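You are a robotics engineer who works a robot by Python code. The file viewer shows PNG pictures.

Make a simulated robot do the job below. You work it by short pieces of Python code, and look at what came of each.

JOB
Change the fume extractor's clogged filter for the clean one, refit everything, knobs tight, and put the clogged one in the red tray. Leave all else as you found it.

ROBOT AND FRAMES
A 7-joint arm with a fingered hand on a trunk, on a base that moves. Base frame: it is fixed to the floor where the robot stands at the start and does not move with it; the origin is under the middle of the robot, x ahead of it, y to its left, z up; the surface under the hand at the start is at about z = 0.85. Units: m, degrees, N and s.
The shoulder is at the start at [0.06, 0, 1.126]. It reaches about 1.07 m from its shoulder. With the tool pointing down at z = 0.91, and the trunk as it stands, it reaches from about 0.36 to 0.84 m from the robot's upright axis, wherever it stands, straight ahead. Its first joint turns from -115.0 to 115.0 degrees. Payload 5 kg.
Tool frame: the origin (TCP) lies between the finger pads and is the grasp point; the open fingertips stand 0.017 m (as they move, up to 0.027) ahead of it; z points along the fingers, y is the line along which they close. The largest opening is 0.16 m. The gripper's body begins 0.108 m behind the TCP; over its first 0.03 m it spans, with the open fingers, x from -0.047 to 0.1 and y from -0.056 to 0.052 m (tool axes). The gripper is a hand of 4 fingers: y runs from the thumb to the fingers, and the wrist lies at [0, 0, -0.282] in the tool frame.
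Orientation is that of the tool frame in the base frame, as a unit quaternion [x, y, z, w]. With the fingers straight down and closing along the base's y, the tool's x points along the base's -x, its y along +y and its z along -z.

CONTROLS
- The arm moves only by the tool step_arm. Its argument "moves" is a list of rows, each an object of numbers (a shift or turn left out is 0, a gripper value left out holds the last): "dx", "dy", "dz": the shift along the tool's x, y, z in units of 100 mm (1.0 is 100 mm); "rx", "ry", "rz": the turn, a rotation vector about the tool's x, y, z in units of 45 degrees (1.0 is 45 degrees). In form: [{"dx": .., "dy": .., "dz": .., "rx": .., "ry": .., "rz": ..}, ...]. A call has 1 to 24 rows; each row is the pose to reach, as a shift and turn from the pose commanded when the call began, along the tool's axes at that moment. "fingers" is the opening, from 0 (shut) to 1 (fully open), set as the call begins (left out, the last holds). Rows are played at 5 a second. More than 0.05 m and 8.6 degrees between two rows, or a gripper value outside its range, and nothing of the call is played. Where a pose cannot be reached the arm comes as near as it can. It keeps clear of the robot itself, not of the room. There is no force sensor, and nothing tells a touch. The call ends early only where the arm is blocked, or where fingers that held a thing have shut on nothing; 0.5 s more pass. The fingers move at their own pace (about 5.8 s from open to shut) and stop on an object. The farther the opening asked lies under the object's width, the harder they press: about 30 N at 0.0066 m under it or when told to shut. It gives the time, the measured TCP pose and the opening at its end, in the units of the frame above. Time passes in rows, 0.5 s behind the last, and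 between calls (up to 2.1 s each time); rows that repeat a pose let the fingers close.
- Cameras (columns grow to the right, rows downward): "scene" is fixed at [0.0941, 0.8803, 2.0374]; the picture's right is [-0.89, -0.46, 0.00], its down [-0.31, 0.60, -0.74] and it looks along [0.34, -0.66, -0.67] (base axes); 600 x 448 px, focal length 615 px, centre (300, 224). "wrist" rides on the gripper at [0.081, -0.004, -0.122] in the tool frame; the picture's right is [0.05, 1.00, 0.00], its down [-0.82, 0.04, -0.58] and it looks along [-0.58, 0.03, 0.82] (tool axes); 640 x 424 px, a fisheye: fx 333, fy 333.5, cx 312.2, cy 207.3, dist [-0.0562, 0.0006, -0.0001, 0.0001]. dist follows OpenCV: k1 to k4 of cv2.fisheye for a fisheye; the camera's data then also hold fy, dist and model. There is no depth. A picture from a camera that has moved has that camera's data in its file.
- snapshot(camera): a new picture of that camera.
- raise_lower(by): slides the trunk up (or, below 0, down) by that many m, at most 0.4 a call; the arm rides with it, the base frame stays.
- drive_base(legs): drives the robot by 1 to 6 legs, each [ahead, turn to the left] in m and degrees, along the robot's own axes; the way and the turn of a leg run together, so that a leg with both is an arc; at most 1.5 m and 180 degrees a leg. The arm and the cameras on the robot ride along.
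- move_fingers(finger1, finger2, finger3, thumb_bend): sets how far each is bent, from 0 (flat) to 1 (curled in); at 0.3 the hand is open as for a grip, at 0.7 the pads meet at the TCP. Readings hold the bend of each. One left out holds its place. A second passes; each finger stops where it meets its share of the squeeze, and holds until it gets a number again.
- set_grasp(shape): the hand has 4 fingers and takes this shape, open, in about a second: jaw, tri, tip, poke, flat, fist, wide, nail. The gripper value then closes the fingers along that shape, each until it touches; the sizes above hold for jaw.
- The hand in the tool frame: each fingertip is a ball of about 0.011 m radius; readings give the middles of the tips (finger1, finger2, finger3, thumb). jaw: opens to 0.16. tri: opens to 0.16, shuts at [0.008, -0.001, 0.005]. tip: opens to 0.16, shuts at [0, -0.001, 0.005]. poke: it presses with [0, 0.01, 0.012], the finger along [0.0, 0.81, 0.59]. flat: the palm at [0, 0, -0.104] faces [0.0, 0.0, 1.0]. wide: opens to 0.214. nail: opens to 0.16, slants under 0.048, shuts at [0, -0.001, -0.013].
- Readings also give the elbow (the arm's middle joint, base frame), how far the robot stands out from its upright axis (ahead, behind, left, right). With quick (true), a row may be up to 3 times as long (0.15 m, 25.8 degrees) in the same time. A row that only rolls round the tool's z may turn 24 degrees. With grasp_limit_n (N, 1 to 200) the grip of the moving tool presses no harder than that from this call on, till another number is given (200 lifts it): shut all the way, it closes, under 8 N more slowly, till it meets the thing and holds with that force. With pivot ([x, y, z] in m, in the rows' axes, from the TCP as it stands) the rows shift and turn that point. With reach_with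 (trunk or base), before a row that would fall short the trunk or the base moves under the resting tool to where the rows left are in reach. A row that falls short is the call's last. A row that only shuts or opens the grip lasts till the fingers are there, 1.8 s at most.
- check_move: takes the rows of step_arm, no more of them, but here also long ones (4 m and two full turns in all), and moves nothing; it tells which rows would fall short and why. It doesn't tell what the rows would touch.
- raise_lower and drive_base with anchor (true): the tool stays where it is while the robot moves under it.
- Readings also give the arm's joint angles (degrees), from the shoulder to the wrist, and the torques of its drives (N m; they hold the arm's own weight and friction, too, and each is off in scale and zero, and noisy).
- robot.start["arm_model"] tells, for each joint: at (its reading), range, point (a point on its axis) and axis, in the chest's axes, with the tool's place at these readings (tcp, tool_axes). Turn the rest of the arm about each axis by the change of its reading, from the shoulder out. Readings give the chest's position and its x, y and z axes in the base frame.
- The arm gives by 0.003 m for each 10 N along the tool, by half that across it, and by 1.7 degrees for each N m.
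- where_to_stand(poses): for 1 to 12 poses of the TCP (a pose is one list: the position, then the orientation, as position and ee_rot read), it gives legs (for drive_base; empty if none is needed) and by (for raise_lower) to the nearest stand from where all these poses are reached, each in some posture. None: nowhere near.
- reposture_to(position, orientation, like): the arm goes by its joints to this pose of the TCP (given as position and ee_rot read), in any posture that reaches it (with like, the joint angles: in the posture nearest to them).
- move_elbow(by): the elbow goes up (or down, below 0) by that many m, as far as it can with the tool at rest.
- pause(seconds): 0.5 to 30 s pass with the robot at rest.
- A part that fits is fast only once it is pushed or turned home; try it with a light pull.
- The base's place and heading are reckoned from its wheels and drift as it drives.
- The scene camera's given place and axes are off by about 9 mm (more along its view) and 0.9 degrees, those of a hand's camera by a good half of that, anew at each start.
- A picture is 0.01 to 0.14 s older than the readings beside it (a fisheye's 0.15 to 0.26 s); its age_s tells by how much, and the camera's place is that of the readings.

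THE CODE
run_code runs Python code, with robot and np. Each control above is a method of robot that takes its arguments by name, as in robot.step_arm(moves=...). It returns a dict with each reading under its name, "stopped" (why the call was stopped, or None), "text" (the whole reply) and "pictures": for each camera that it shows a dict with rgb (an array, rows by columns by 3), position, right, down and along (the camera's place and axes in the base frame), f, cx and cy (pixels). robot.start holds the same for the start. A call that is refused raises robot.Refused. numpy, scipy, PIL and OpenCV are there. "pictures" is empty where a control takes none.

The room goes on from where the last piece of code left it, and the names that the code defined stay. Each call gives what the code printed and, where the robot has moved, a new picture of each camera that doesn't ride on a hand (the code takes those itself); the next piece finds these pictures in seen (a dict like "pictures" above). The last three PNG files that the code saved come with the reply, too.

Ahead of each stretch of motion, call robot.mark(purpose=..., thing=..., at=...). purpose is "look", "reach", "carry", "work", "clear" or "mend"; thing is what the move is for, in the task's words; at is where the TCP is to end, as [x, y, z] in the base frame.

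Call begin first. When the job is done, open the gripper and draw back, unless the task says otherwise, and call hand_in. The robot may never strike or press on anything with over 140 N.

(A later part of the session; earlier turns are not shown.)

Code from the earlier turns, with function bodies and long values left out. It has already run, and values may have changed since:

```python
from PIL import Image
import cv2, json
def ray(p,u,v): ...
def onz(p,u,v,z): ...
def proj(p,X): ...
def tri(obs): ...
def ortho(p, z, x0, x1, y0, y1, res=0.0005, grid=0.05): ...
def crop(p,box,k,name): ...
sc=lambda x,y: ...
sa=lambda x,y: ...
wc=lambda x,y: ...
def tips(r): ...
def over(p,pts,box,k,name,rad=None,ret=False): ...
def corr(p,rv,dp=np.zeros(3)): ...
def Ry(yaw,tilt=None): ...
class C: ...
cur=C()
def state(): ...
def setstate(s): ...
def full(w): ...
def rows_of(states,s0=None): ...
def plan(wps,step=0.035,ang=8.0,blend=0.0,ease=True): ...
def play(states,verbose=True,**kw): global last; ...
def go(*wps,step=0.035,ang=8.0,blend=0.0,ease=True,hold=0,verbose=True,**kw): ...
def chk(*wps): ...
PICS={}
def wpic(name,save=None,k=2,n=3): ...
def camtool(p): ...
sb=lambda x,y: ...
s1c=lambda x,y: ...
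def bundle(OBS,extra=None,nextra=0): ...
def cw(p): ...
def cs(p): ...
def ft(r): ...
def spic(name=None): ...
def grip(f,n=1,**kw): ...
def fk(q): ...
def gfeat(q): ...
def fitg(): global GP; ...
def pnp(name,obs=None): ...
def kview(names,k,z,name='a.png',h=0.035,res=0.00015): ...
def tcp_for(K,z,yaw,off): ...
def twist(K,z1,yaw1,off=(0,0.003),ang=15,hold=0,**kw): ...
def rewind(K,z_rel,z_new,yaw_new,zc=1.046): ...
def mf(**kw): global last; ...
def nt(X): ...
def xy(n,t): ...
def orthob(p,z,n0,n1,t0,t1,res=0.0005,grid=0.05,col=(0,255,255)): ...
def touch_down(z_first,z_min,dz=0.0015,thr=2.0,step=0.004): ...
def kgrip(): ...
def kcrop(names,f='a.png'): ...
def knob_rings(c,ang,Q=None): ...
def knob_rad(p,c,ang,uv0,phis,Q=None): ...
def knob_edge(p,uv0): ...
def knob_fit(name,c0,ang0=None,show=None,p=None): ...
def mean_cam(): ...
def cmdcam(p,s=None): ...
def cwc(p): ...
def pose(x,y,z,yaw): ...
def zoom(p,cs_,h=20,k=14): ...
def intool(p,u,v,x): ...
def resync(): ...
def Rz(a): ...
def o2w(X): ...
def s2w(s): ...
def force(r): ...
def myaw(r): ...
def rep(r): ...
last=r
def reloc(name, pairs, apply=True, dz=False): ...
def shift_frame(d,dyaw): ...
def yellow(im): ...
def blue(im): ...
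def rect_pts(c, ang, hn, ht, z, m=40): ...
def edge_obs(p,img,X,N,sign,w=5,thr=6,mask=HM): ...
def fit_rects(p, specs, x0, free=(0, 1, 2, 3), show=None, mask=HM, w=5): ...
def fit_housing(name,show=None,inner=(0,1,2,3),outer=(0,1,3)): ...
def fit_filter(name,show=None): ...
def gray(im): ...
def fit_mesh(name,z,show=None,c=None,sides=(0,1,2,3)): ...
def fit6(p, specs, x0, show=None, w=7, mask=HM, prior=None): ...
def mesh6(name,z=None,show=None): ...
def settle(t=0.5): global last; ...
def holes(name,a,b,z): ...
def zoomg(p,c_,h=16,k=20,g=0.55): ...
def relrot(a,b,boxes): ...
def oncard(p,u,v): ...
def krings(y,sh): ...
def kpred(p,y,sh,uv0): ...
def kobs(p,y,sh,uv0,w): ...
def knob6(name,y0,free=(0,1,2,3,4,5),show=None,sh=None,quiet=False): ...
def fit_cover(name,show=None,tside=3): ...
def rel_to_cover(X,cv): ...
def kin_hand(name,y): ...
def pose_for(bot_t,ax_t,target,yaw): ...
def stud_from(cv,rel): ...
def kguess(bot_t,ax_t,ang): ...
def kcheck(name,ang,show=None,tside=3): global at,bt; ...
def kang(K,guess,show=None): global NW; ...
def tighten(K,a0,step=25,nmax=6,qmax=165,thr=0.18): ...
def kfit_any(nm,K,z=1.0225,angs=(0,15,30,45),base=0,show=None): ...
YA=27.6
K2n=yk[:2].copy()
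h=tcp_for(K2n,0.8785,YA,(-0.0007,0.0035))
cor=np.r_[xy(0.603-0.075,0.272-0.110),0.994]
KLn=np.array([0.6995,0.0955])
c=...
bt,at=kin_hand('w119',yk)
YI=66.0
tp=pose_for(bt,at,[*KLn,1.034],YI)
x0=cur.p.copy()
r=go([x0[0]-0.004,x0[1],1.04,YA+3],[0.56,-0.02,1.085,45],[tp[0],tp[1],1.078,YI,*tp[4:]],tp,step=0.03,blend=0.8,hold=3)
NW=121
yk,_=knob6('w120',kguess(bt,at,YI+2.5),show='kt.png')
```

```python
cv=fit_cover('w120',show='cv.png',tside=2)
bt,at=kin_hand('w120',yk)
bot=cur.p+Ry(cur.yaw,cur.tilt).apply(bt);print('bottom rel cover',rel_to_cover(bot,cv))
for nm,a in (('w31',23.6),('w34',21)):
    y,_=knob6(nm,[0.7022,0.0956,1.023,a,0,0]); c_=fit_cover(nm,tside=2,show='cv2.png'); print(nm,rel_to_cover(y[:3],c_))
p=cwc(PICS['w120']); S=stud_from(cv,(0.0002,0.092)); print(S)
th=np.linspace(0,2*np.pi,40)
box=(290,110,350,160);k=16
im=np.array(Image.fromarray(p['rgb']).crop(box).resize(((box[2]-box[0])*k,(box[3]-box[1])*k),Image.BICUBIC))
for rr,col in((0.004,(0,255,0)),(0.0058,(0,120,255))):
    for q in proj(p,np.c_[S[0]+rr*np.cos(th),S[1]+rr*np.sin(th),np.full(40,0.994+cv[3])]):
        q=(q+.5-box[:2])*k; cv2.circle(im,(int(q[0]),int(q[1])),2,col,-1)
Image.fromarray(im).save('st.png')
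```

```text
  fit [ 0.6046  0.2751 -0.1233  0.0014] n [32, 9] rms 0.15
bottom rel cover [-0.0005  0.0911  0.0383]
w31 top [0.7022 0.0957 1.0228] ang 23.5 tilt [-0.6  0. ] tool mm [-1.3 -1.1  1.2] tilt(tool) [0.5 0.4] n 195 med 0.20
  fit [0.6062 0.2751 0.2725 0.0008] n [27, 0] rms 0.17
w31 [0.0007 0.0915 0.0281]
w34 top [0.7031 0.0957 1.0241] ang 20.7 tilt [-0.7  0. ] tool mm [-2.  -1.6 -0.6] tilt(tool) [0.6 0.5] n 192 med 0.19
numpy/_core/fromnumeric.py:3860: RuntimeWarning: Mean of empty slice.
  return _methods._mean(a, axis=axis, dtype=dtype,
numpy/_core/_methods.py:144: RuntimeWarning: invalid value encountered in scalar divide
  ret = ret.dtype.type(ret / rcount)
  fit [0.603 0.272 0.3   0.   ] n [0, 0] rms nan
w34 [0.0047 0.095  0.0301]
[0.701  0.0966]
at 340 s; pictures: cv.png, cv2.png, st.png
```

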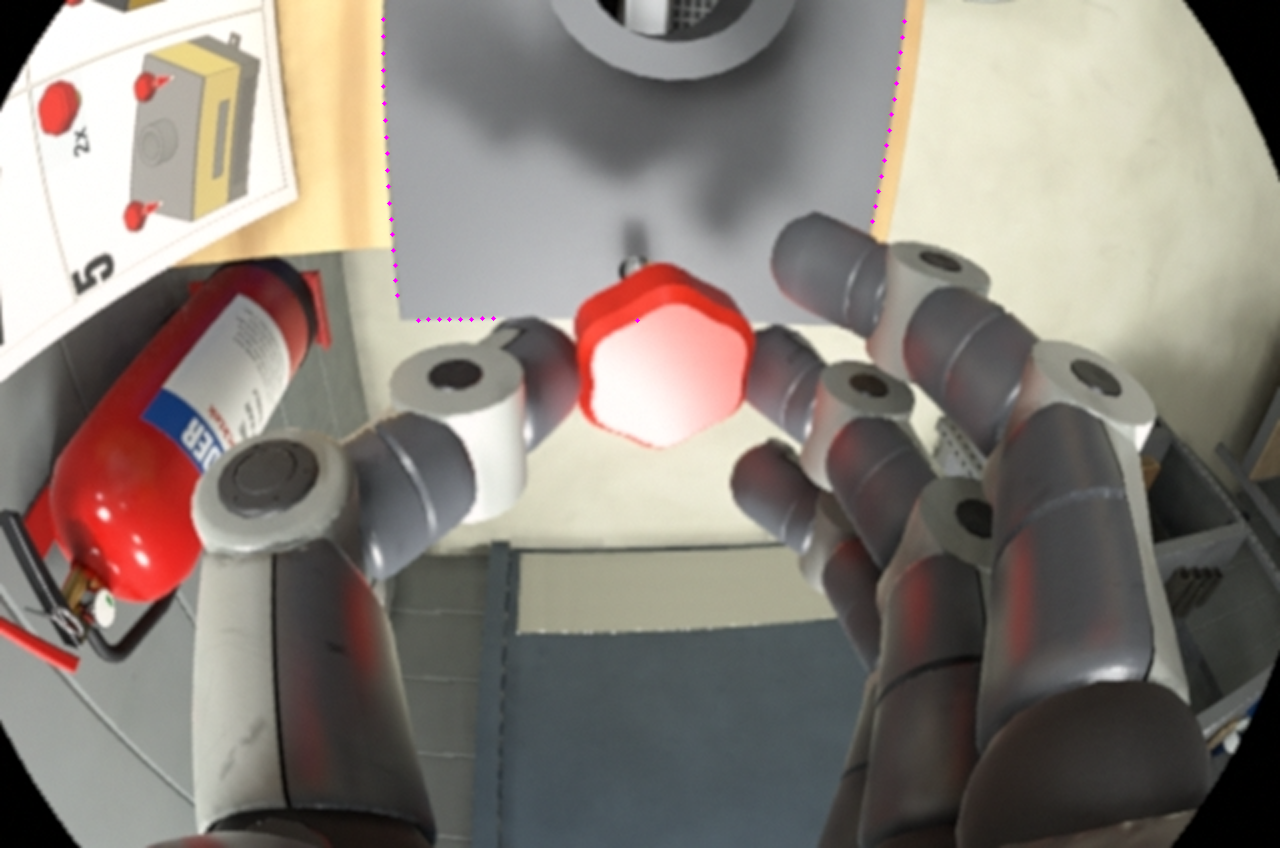

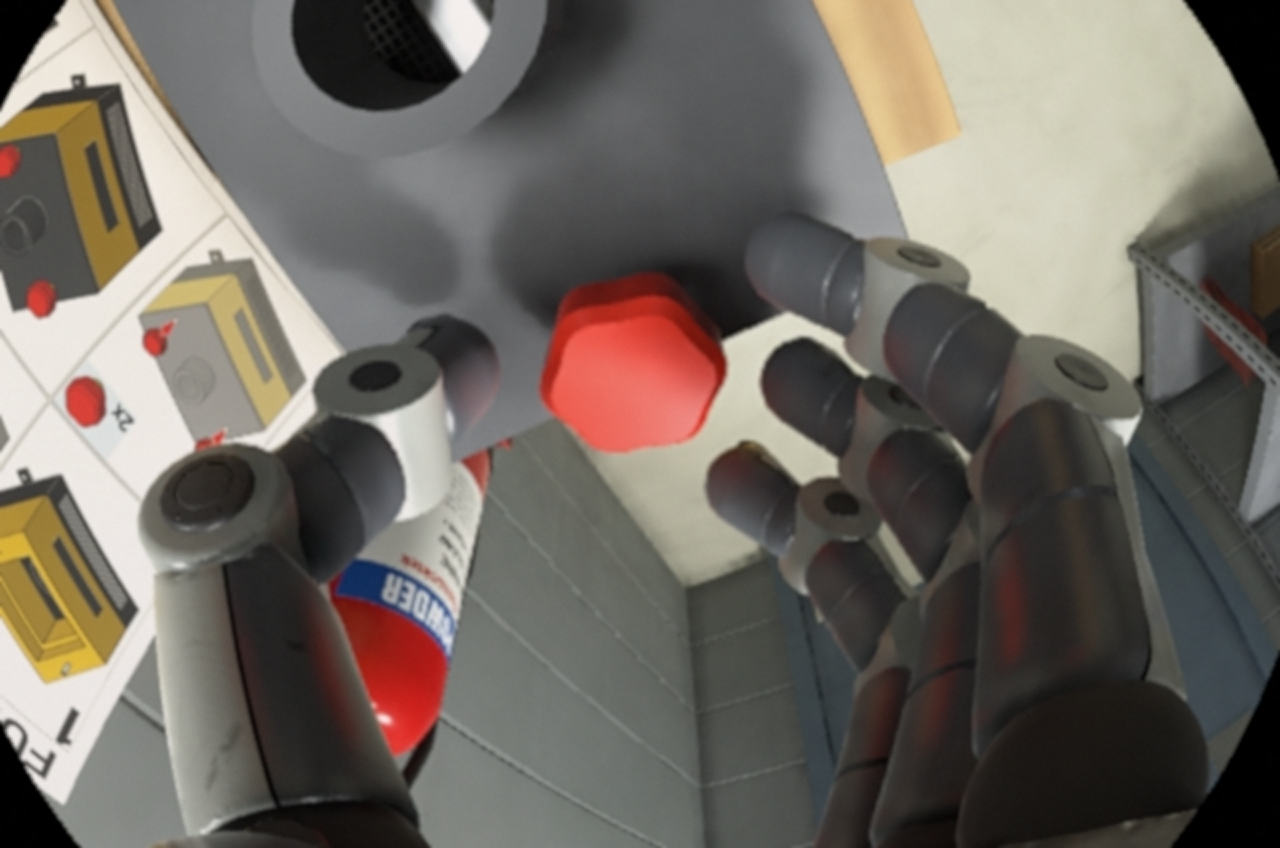

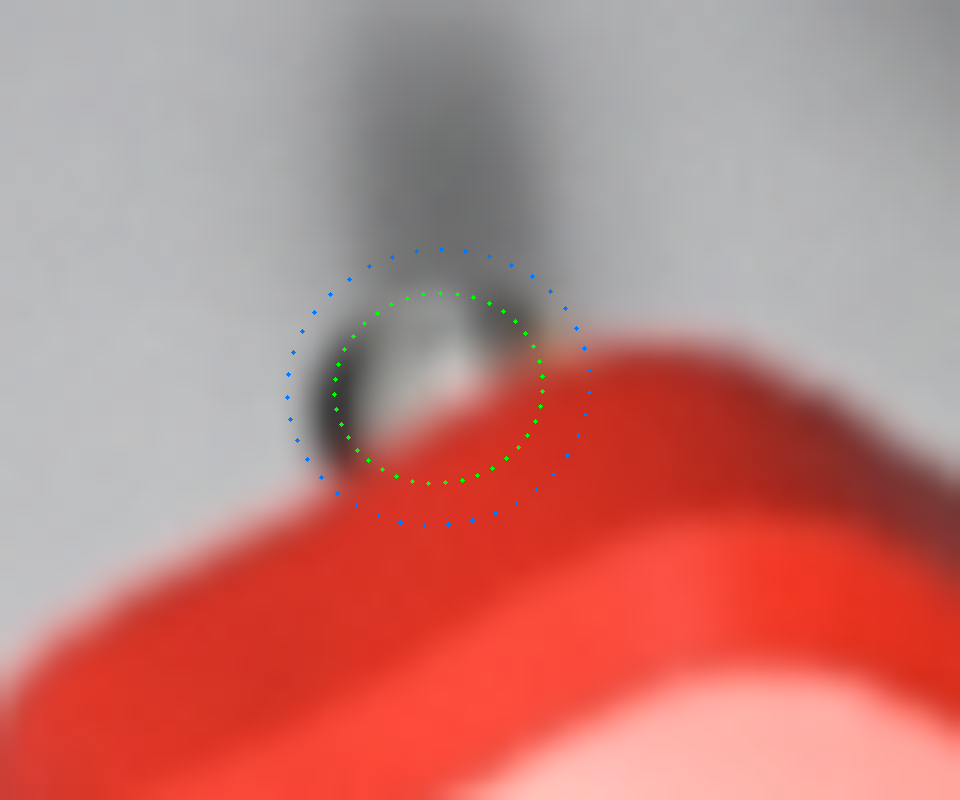

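```python
CV0=cv.copy()
def fit_coverL(name,show=None):
    p=cwc(PICS[name]);im=p['rgb'].astype(float);ch=(im[...,0]-im[...,2])
    return fit_rects(p,[(0.075,0.110,0.994,im[...,0],1,(0,1)),(0.075,0.110,0.994,im[...,1],1,(2,))],CV0,show=show,w=7)
def kcheckL(ang,show='kt.png'):
    global bt,at,NW
    name='w%d'%NW;NW+=1
    wpic(name);cv=fit_coverL(name,'cv.png');yk,_=knob6(name,kguess(bt,at,ang),show=show);bt,at=kin_hand(name,yk)
    bot=cur.p+Ry(cur.yaw,cur.tilt).apply(bt);print('   bottom rel cover',rel_to_cover(bot,cv));return yk,cv
print(fit_coverL('w120'))
REL=(0.0003,0.092)
tp=pose_for(bt,at,[*stud_from(cv,REL),1.0185],YI); print(tp)
r=go(tp,step=0.006,ang=2.5,hold=3); ft(r)
yk,cv=kcheckL(68.2)
```

```text
fit [ 0.6047  0.2749 -0.1195  0.0019] n [32, 9] rms 0.15
[ 0.6047  0.2749 -0.1195  0.0019]
[ 0.7069  0.0941  1.0454 66.      2.1835  7.5358 -0.    ]
t 341.7 stop None pos [0.7068 0.094  1.0446] err mm [-0.2 -0.2 -0.8] yaw 66.0 roterr [ 0.09 -0.14 -0.06] open 0.0526 q7 -157.1 F [-0.11 -0.42  0.34 -0.05]
   bend [0.57, 0.57, 0.57, 0.64] tips [[0.0299, 0.0357, 0.0055], [0.0006, 0.0325, 0.0115], [-0.0297, 0.0361, 0.0064], [0.0002, -0.0235, 0.0041]]
  fit [0.6052 0.2741 0.0346 0.0025] n [32, 2] rms 0.07
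w121 top [0.7011 0.0965 1.0462] ang 68.3 tilt [-0.4  0.4] tool mm [0.2 6.3 0. ] tilt(tool) [-0.2  0.5] n 217 med 0.21
   bottom rel cover [-0.0001  0.0927  0.0222]
at 342 s; pictures: scene, cv.png, kt.png
```

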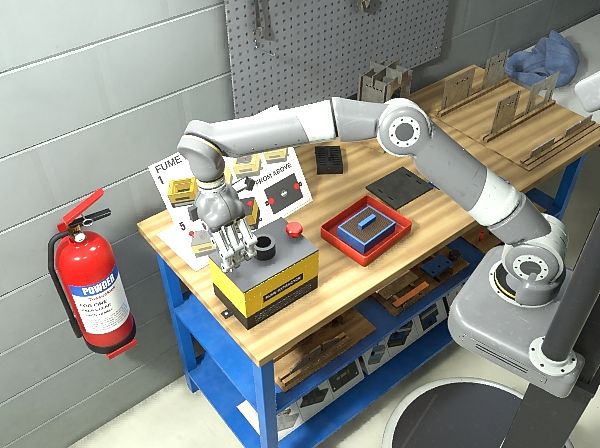

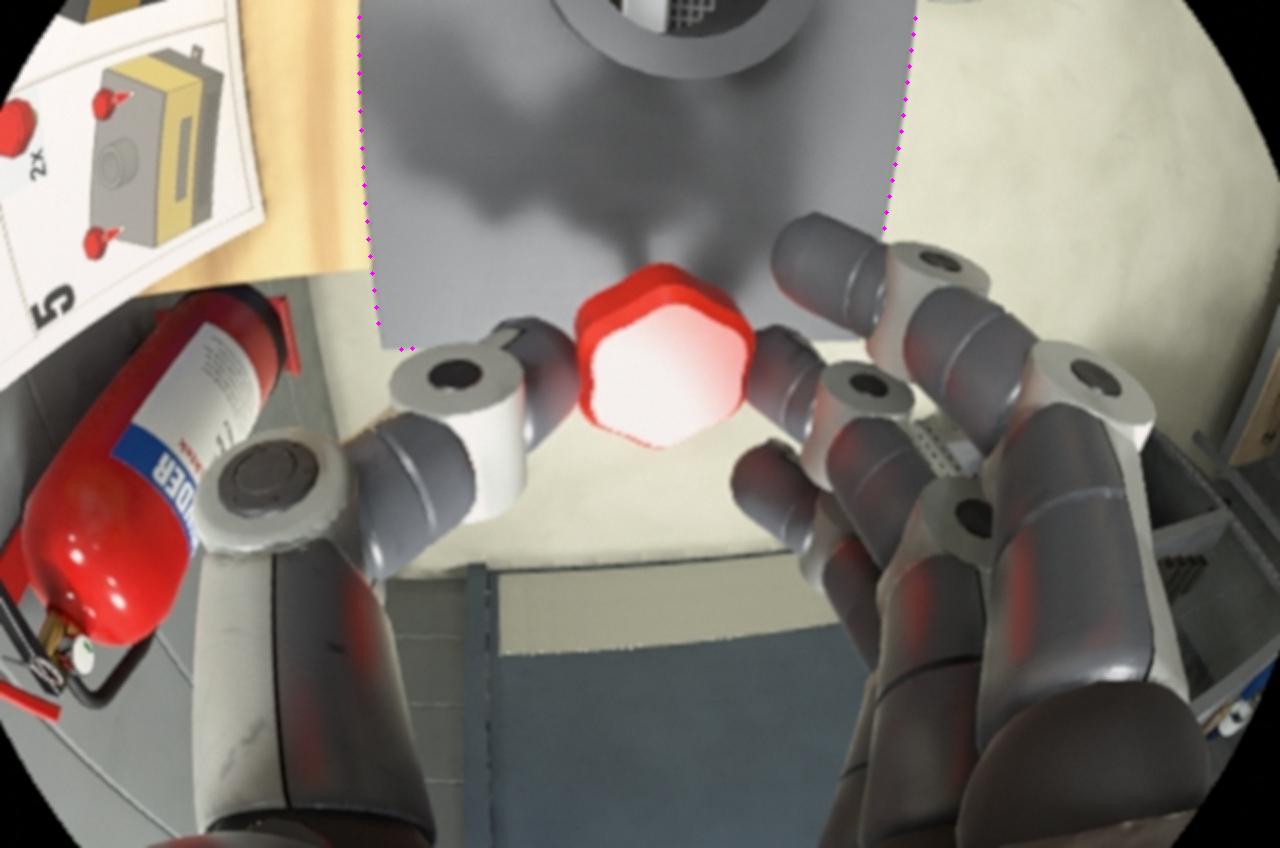

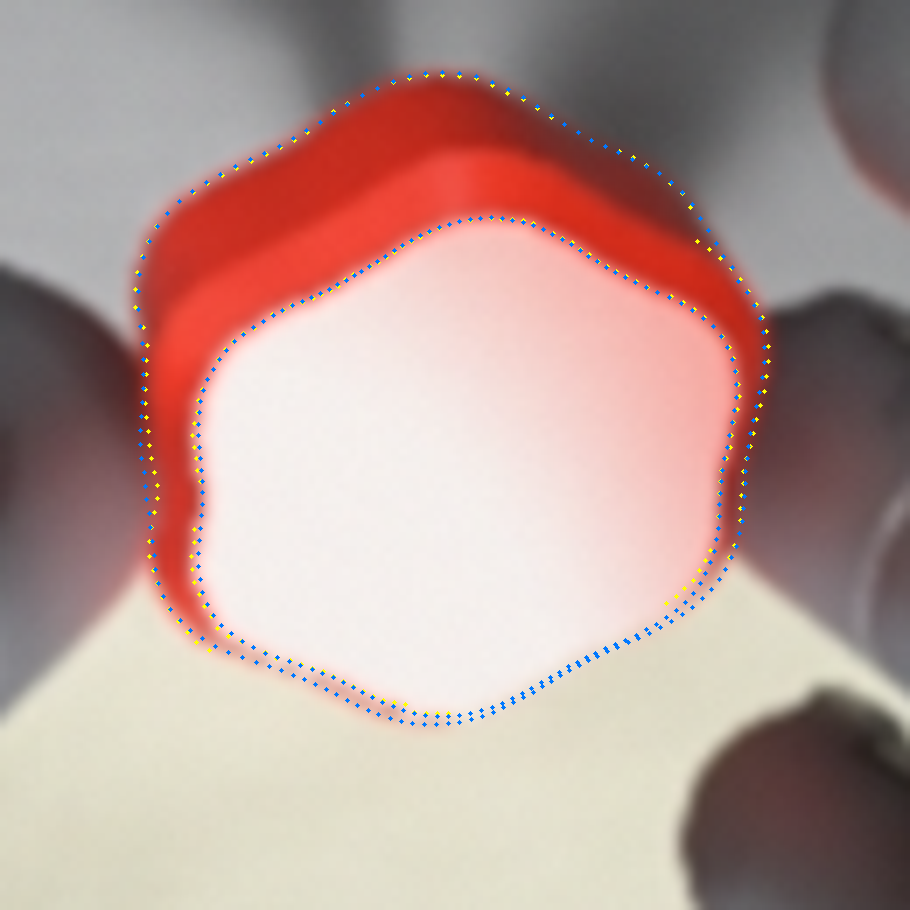

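```python
s=state(); s[:2]+=xy(0.0003,-0.0004); s[2]-=0.009
r=go(s,step=0.003,ease=False,hold=1)
if force(r)[2]>-2.0:
    ok=touch_down(cur.p[2]-0.0095,1.0225,dz=0.0015,thr=2.0,step=0.003); print(ok)
ft(last)
yk,cv=kcheckL(68.2)
```

```text
t 343.0 stop None pos [0.7065 0.0927 1.0365] err mm [-0.6 -1.   0.1] yaw 66.0 roterr [ 0.09 -0.14 -0.06] open 0.0524 q7 -156.3 F [ 1.15 -0.96 -0.91 -0.07]
t 344.0 stop None pos [0.7068 0.0937 1.0268] err mm [-0.3  0.  -0.1] yaw 66.0 roterr [ 0.09 -0.14 -0.06] open 0.0523 q7 -155.6 F [ 1.39 -1.92 -0.42 -0.01]
t 344.5 stop None pos [0.7059 0.0937 1.0256] err mm [-1.2  0.1  0.2] yaw 66.0 roterr [ 0.15 -0.23 -0.17] open 0.0519 q7 -155.6 F [ 1.46 -1.9  -3.13  0.02]
True
   bend [0.57, 0.57, 0.57, 0.64] tips [[0.0299, 0.0357, 0.0055], [0.0004, 0.0339, 0.0132], [-0.0297, 0.0361, 0.0064], [0.0005, -0.0233, 0.0042]]
  fit [0.6059 0.2699 0.0364 0.    ] n [31, 0] rms 0.1
w122 top [0.7005 0.0955 1.0268] ang 68.3 tilt [ 3.5 -1.6] tool mm [ 1.   6.8 -0.5] tilt(tool) [ 0.  -3.9] n 225 med 0.17
   bottom rel cover [-0.0008  0.0978  0.0053]
at 345 s; pictures: scene, cv.png, kt.png
```

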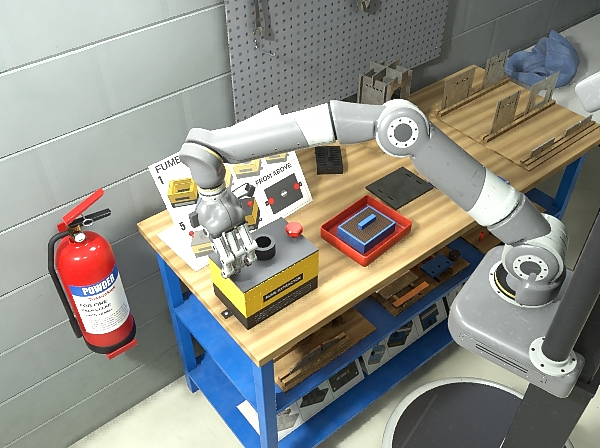

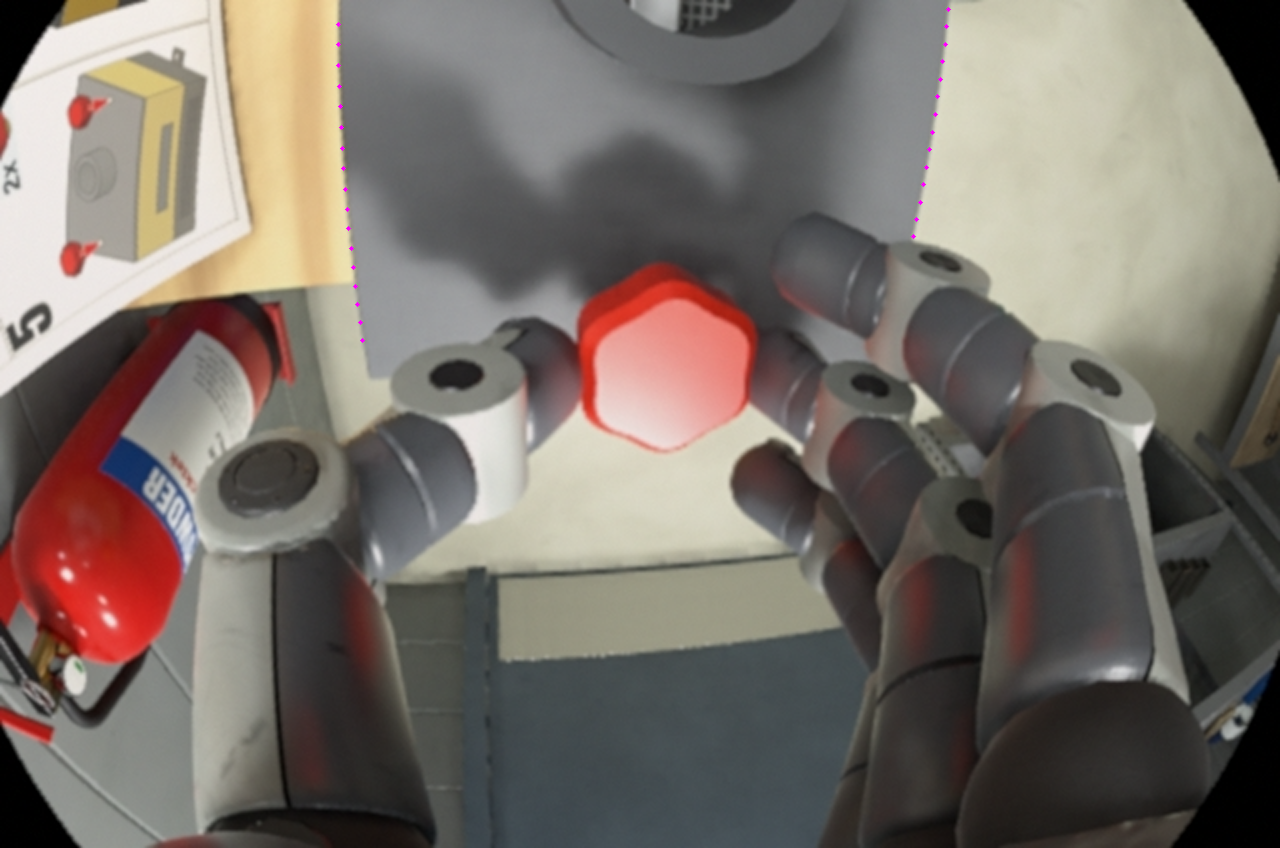

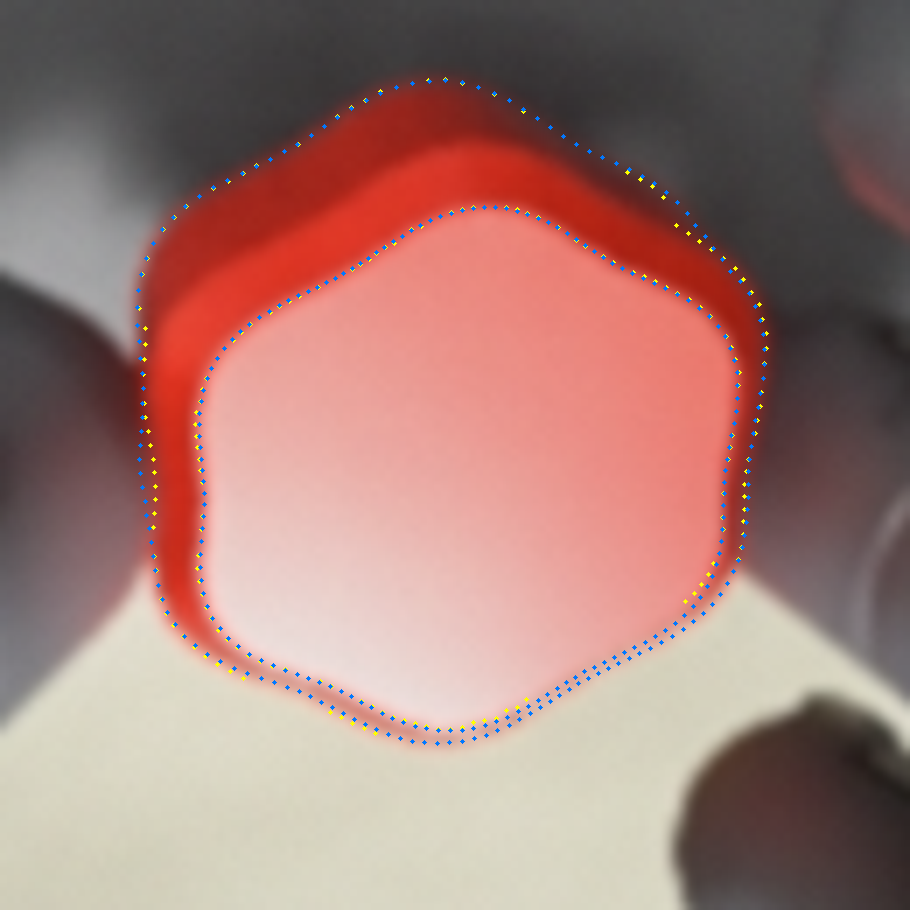

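```python
KLn=np.array([0.7002,0.0965])
robot.mark(purpose='reach',thing='left knob',at=[*KLn,1.0235])
s=state(); s[:2]+=Ry(66).apply([0,0.002,0])[:2]
tgt=full([*KLn,1.0235,68.0])
st=[state(),s,s]+[s+(tgt-s)*a for a in (0.25,0.5,0.75,1,1,1)]
r=play(st,fingers=0.33); ft(r)
wpic('w123',save='w123.png'); NW=124
yk,_=knob6('w123',[0.7008,0.0968,1.027,68,0,0],show='kt.png'); cv=fit_coverL('w123','cv.png'); print(rel_to_cover(yk[:3],cv))
```

```text
t 347.8 stop None pos [0.6995 0.099  1.0232] err mm [-0.7  2.5 -0.3] yaw 68.0 roterr [ 0.    0.   -0.02] open 0.0537 q7 -147.6 F [-0.26 -0.38  0.13  0.07]
   bend [0.57, 0.57, 0.57, 0.57] tips [[0.0296, 0.0371, 0.0055], [0.0001, 0.0379, 0.0061], [-0.0296, 0.038, 0.0061], [0.0002, -0.0395, 0.0038]]
w123 top [0.7    0.0974 1.0263] ang 73.9 tilt [ 0.1 -0.4] tool mm [-0.8  0.5 -2.8] tilt(tool) [ 0.3 -0.2] n 237 med 0.20
  fit [0.6048 0.2669 0.0583 0.0017] n [26, 0] rms 0.07
[-0.0009  0.1005  0.0305]
at 348 s; pictures: scene, w123.png, kt.png, cv.png
```

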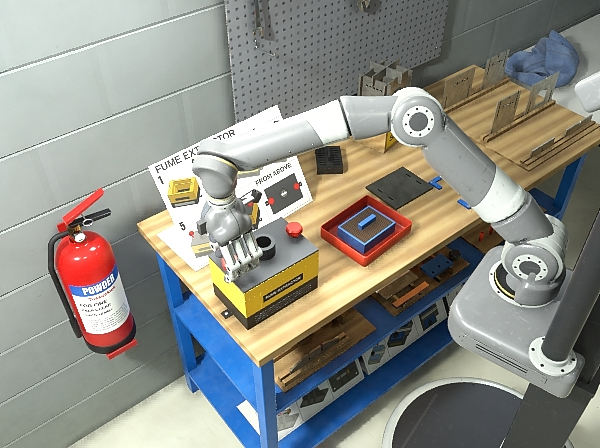

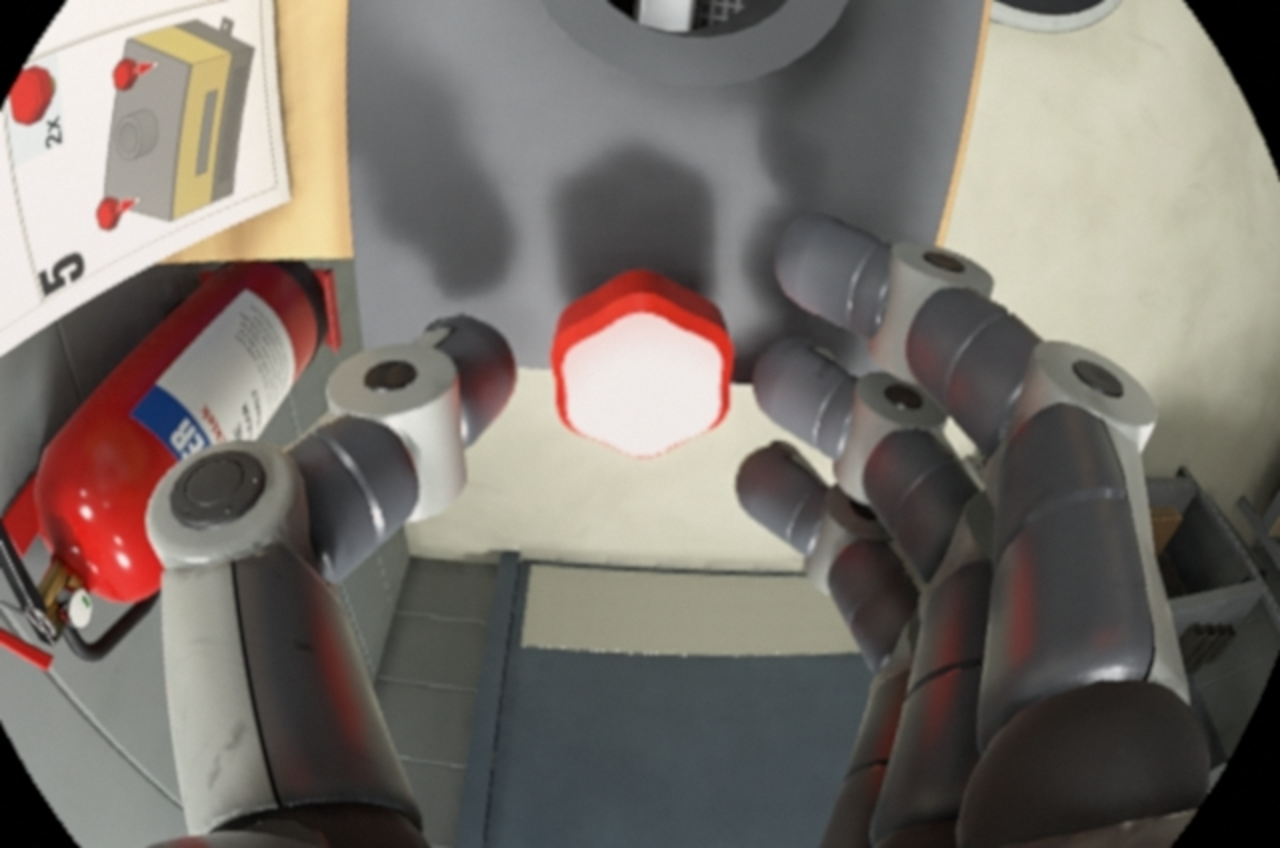

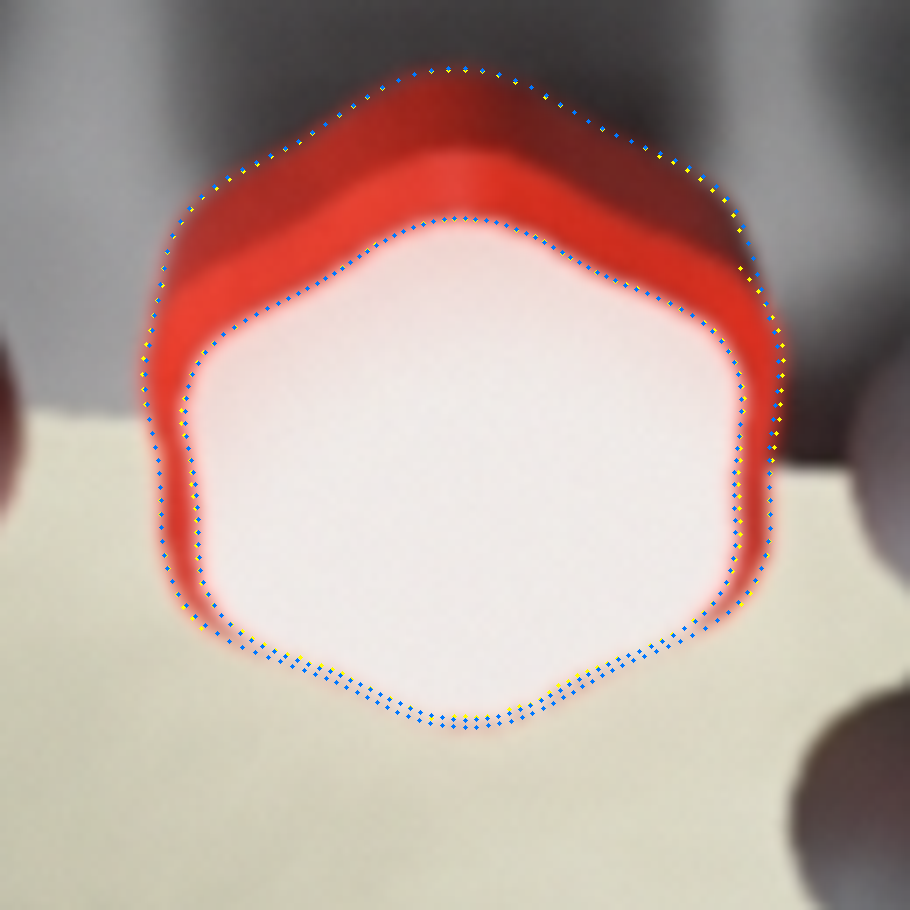

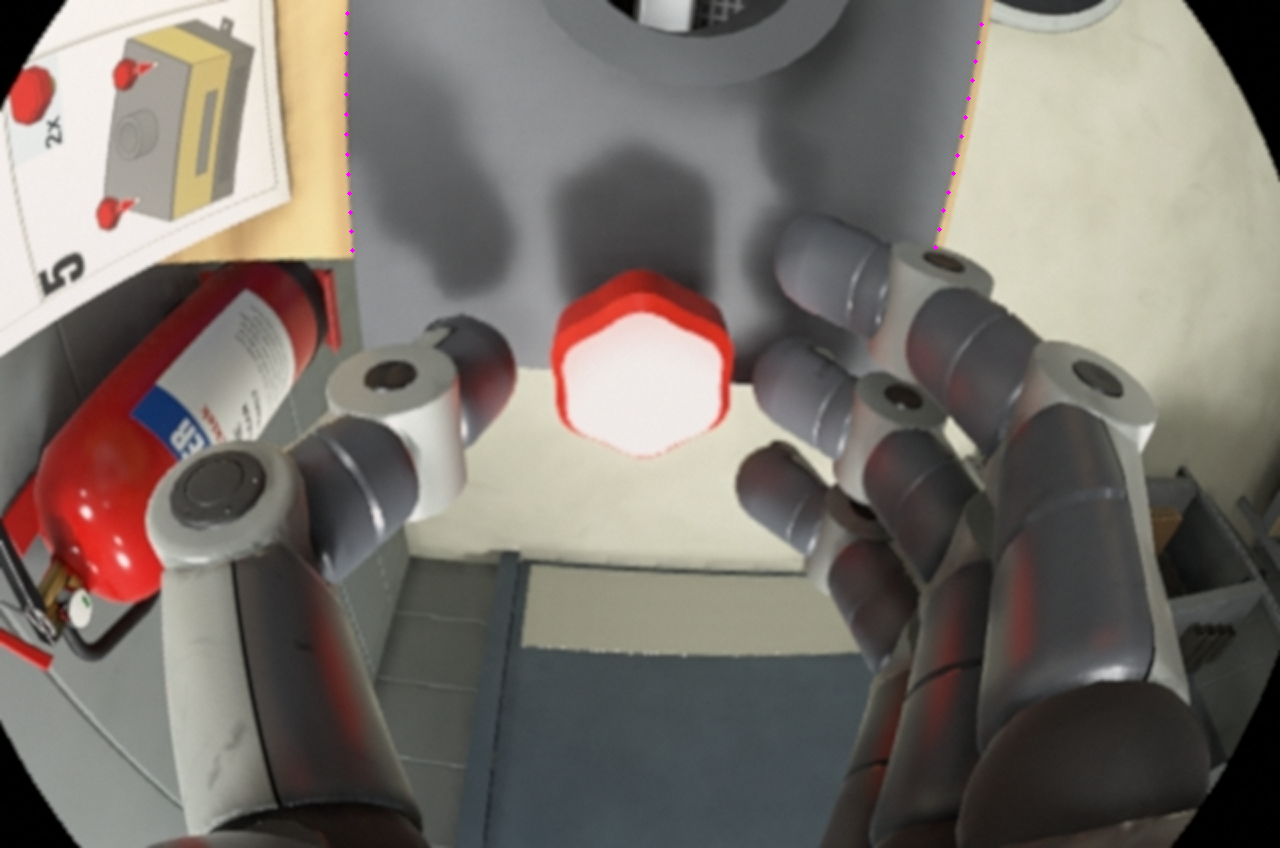

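```python
KLn=np.array([0.6998,0.0966])
robot.mark(purpose='work',thing='left knob',at=[*KLn,1.0220])
kgrip()
r=twist(KLn,1.0220,-254,off=(0,0.001),hold=1); ft(r)
nm='w%d'%NW;NW+=1;wpic(nm); y=kfit_any(nm,KLn,z=1.025,base=-254-10,show='kt.png')
```

```text
t 349.1 stop None pos [0.7017 0.0959 1.0248] err mm [ 1.5 -0.6  1.3] yaw 68.0 roterr [ 0.    0.   -0.02] open 0.0306 q7 -147.9 F [-3.35 -0.27 -3.23  0.05]
   bend [0.72, 0.59, 0.72, 0.64] tips [[0.03, 0.0069, 0.0043], [-0.0004, 0.0303, 0.0114], [-0.0295, 0.0068, 0.0032], [0.0, -0.0271, 0.0048]]
t 354.1 stop None pos [0.7004 0.0982 1.0221] err mm [-0.3  1.3  0.1] yaw -254.0 roterr [-0.28  0.21 -0.31] open 0.0293 q7 150.0 F [-2.45 -0.7   0.12 -0.08]
   bend [0.72, 0.6, 0.72, 0.63] tips [[0.0299, 0.0063, 0.0044], [-0.0003, 0.0284, 0.0105], [-0.0295, 0.0068, 0.0032], [0.0005, -0.0268, 0.0036]]
w124 top [0.6986 0.0971 1.0252] ang -241.5 tilt [0. 0.] tool mm [-0.8  2.  -3.2] tilt(tool) [0. 0.] n 190 med 0.20
at 354 s; pictures: scene, kt.png
```

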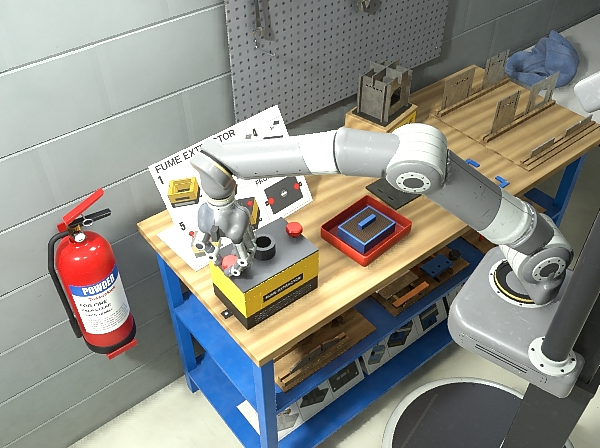

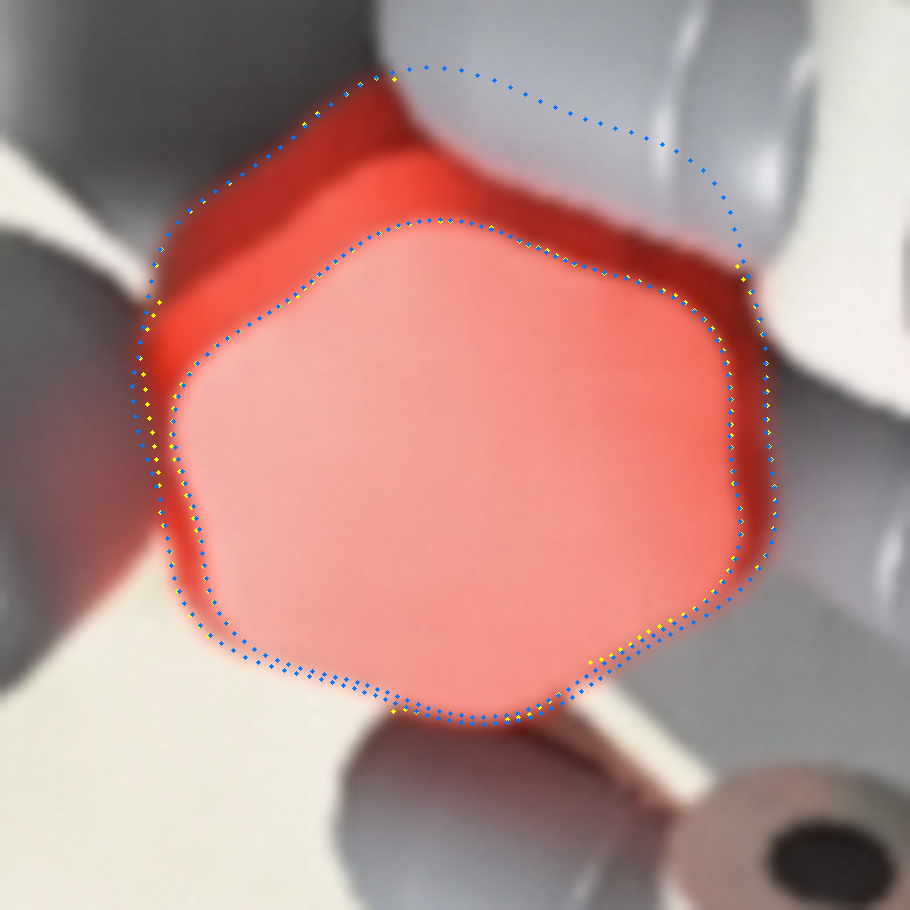

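```python
TOT=73.9+241.5
def stroke(K,a,z0,z1,yaw1):
    global NW
    robot.mark(purpose='reach',thing='left knob',at=[*K,z0])
    r=rewind(K,cur.p[2],z0,a)
    if r['stopped']: return None
    robot.mark(purpose='work',thing='left knob',at=[*K,z1])
    kgrip()
    r=twist(K,z1,yaw1,off=(0,0.001),hold=1); ft(r)
    nm='w%d'%NW;NW+=1;wpic(nm); y=kfit_any(nm,K,z=z1+0.003,base=yaw1-10,show='kt.png')
    return y
y=stroke(KLn,58.5,1.0222,1.0211,-262); TOT+=58.5-y[3]; print(TOT)
```

```text
t 355.3 stop None pos [0.699  0.0973 1.022 ] err mm [-0.8  0.7  0. ] yaw -254.0 roterr [-0.18  0.14  0.1 ] open 0.0563 q7 149.9 F [ 0.51  0.38 -0.16  0.03]
t 359.6 stop None pos [0.6988 0.0961 1.022 ] err mm [-1.  -0.5 -0.2] yaw 58.5 roterr [-0.1  -0.06 -0.03] open 0.0533 q7 -138.8 F [ 0.09  0.55 -0.16 -0.05]
t 360.8 stop None pos [0.7016 0.097  1.0235] err mm [1.8 0.4 1.3] yaw 58.5 roterr [ 0.    0.   -0.29] open 0.0313 q7 -138.9 F [-3.98  0.69 -2.74  0.03]
   bend [0.72, 0.59, 0.72, 0.64] tips [[0.03, 0.0063, 0.0038], [-0.0004, 0.0295, 0.0105], [-0.0294, 0.007, 0.0044], [-0.0003, -0.0268, 0.0055]]
t 366.1 stop None pos [0.6993 0.0974 1.0227] err mm [-1.5  0.6  1.6] yaw -262.0 roterr [ 0.06  0.25 -0.05] open 0.032 q7 156.0 F [ 2.49 -0.22 -1.28 -0.09]
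   bend [0.72, 0.6, 0.72, 0.63] tips [[0.0304, 0.0063, 0.0033], [0.0003, 0.0282, 0.0105], [-0.0299, 0.006, 0.0038], [-0.0004, -0.0304, 0.006]]
w125 top [0.7011 0.0971 1.0239] ang -200.8 tilt [0. 0.] tool mm [-0.3 -0.4 -2.8] tilt(tool) [0. 0.] n 197 med 0.20
574.7334492028554
at 366 s; pictures: scene, kt.png
```

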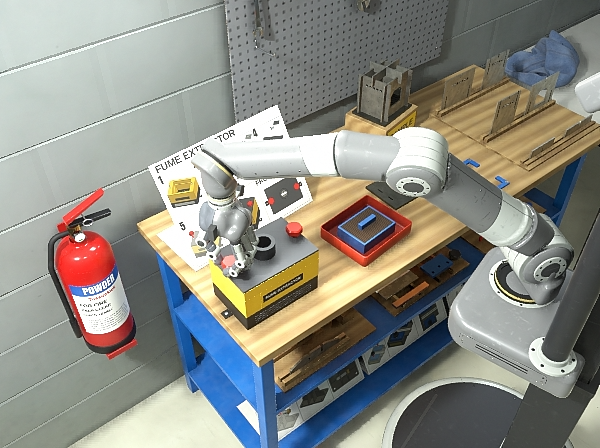

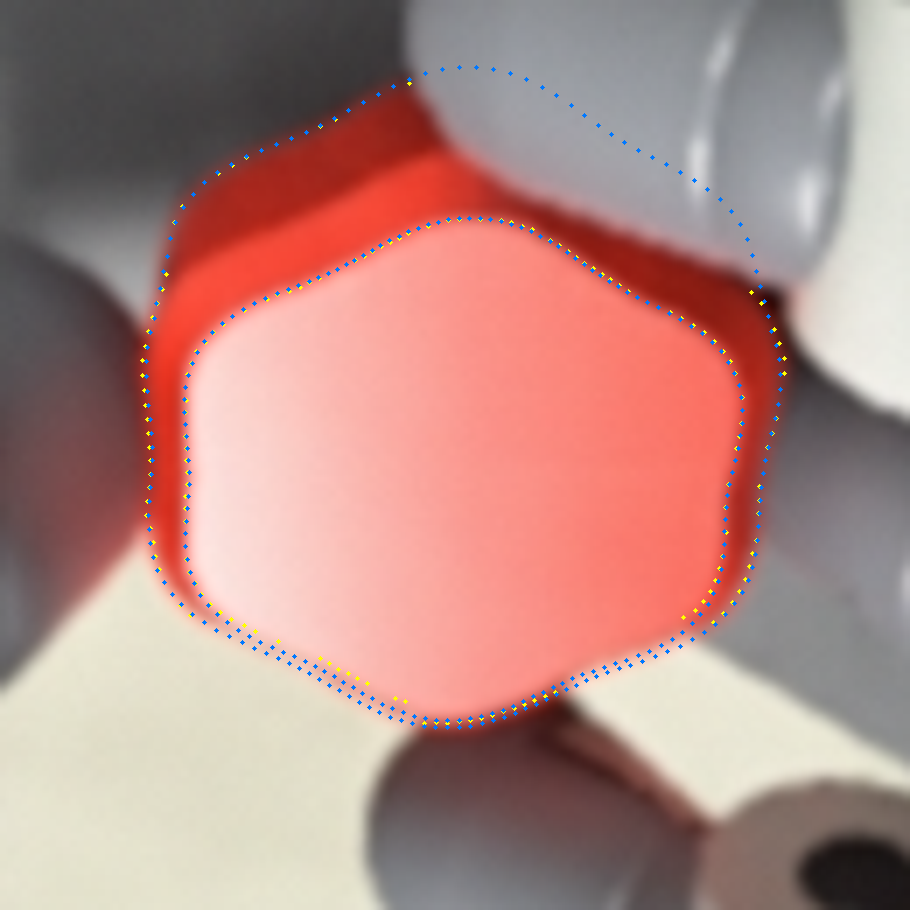

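```python
TOT=315.4+319.3
y=stroke(KLn,38.5,1.0210,1.0200,-266); a=(y[3]+266+20)%60-20-266; TOT+=39.2-a; print(a,TOT)
```

```text
t 367.4 stop None pos [0.6997 0.0968 1.0209] err mm [-0.1  0.2 -0.2] yaw -262.0 roterr [-0.01  0.16 -0.05] open 0.0533 q7 156.0 F [-0.15  0.33 -0.04  0.01]
t 371.7 stop None pos [0.6997 0.0974 1.0211] err mm [-0.1  0.8  0.1] yaw 38.5 roterr [-0.11 -0.04 -0.12] open 0.0535 q7 -120.0 F [ 0.63  0.38 -1.24 -0.06]
t 372.9 stop None pos [0.7015 0.0941 1.0232] err mm [ 1.7 -2.5  2.2] yaw 38.5 roterr [ 0.15 -0.07 -0.12] open 0.0313 q7 -120.2 F [-4.14  2.98 -1.41  0.03]
   bend [0.71, 0.59, 0.72, 0.64] tips [[0.0297, 0.0076, 0.0042], [-0.0001, 0.0301, 0.0108], [-0.0294, 0.0061, 0.003], [-0.0001, -0.0267, 0.0057]]
t 377.7 stop None pos [0.7008 0.0985 1.0182] err mm [ 0.   1.8 -1.8] yaw -266.0 roterr [-0.26  0.4  -0.43] open 0.0297 q7 159.2 F [-5.07 -2.06  0.09 -0.06]
   bend [0.72, 0.59, 0.72, 0.63] tips [[0.0296, 0.0069, 0.0026], [-0.0001, 0.0301, 0.0108], [-0.0294, 0.0061, 0.003], [0.0001, -0.026, 0.0031]]
w126 top [0.6979 0.0971 1.0236] ang -257.4 tilt [0. 0.] tool mm [-0.7  2.8 -3.6] tilt(tool) [0. 0.] n 185 med 0.20
-257.3607756582756 931.2607756582756
at 378 s; pictures: scene, kt.png
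```

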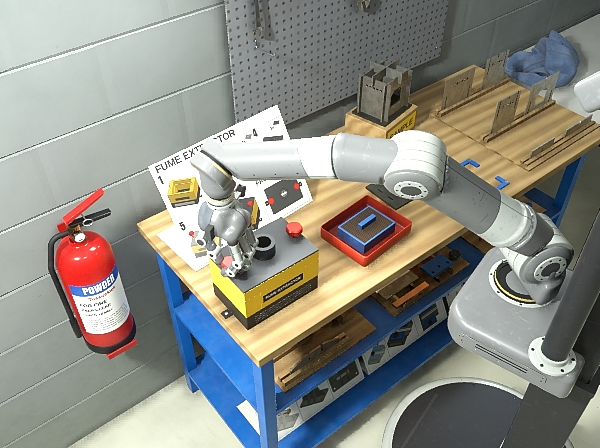

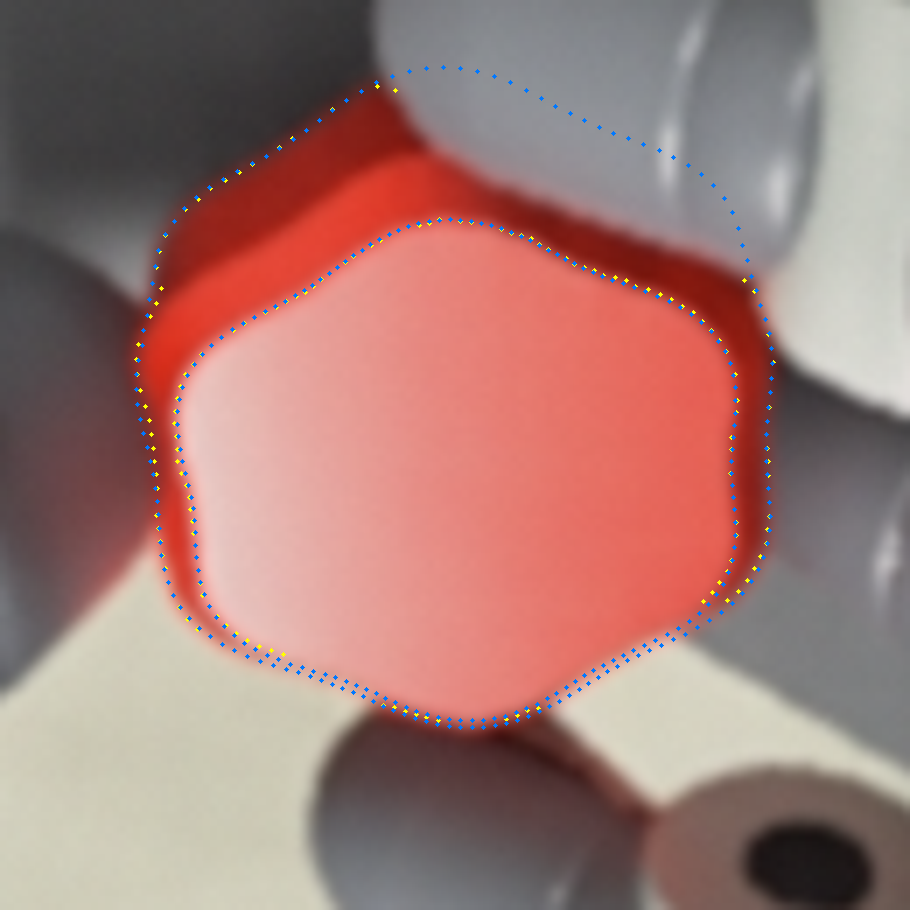

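```python
robot.mark(purpose='reach',thing='left knob',at=[*KLn,1.0197])
r=rewind(KLn,cur.p[2],1.0197,42.0)
robot.mark(purpose='work',thing='left knob',at=[*KLn,1.0190])
s=tcp_for(KLn,1.0197,42.0,(0,0.002))
r=play([s],fingers=0.0); ft(r)
r=twist(KLn,1.0192,-105,off=(0,0.0025),hold=0); ft(r)
nm='w%d'%NW;NW+=1;wpic(nm,save='a.png'); y=kfit_any(nm,KLn,z=1.023,base=-105-20,show='kt.png')
```

```text
t 378.9 stop None pos [0.6995 0.0963 1.0196] err mm [-0.3 -0.3 -0.4] yaw -266.0 roterr [-0.01  0.32 -0.11] open 0.0558 q7 159.1 F [ 0.    0.52 -0.12  0.05]
t 383.1 stop None pos [0.7018 0.0972 1.0181] err mm [ 2.   0.6 -1.6] yaw 42.0 roterr [-0.3   0.13  0.05] open 0.0532 q7 -123.6 F [ 0.17 -0.22  0.5   0.05]
t 383.8 stop None pos [0.7011 0.0953 1.0196] err mm [ 0.   0.2 -0.1] yaw 42.0 roterr [-0.26  0.02 -0.32] open 0.041 q7 -123.5 F [ 0.97  0.22 -0.23 -0.05]
   bend [0.6, 0.6, 0.6, 0.59] tips [[0.0301, 0.03, 0.0064], [-0.0006, 0.0303, 0.006], [-0.0297, 0.0311, 0.0058], [0.0, -0.0345, 0.0045]]
t 386.6 stop None pos [0.6937 0.0971 1.0176] err mm [-3.7 -0.1 -1.6] yaw -105.0 roterr [-0.21  0.27 -0.44] open 0.0174 q7 13.7 F [10.04  2.28  2.72 -0.  ]
   bend [0.76, 0.6, 0.76, 0.63] tips [[0.0306, -0.0065, 0.0003], [-0.0006, 0.0303, 0.006], [-0.0301, -0.0051, -0.0001], [0.0, -0.0235, 0.0029]]
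w127 top [0.7009 0.0942 1.0238] ang -90.3 tilt [0. 0.] tool mm [-2.1  4.2 -4.6] tilt(tool) [0. 0.] n 117 med 0.28
at 387 s; pictures: scene, a.png, kt.png
```

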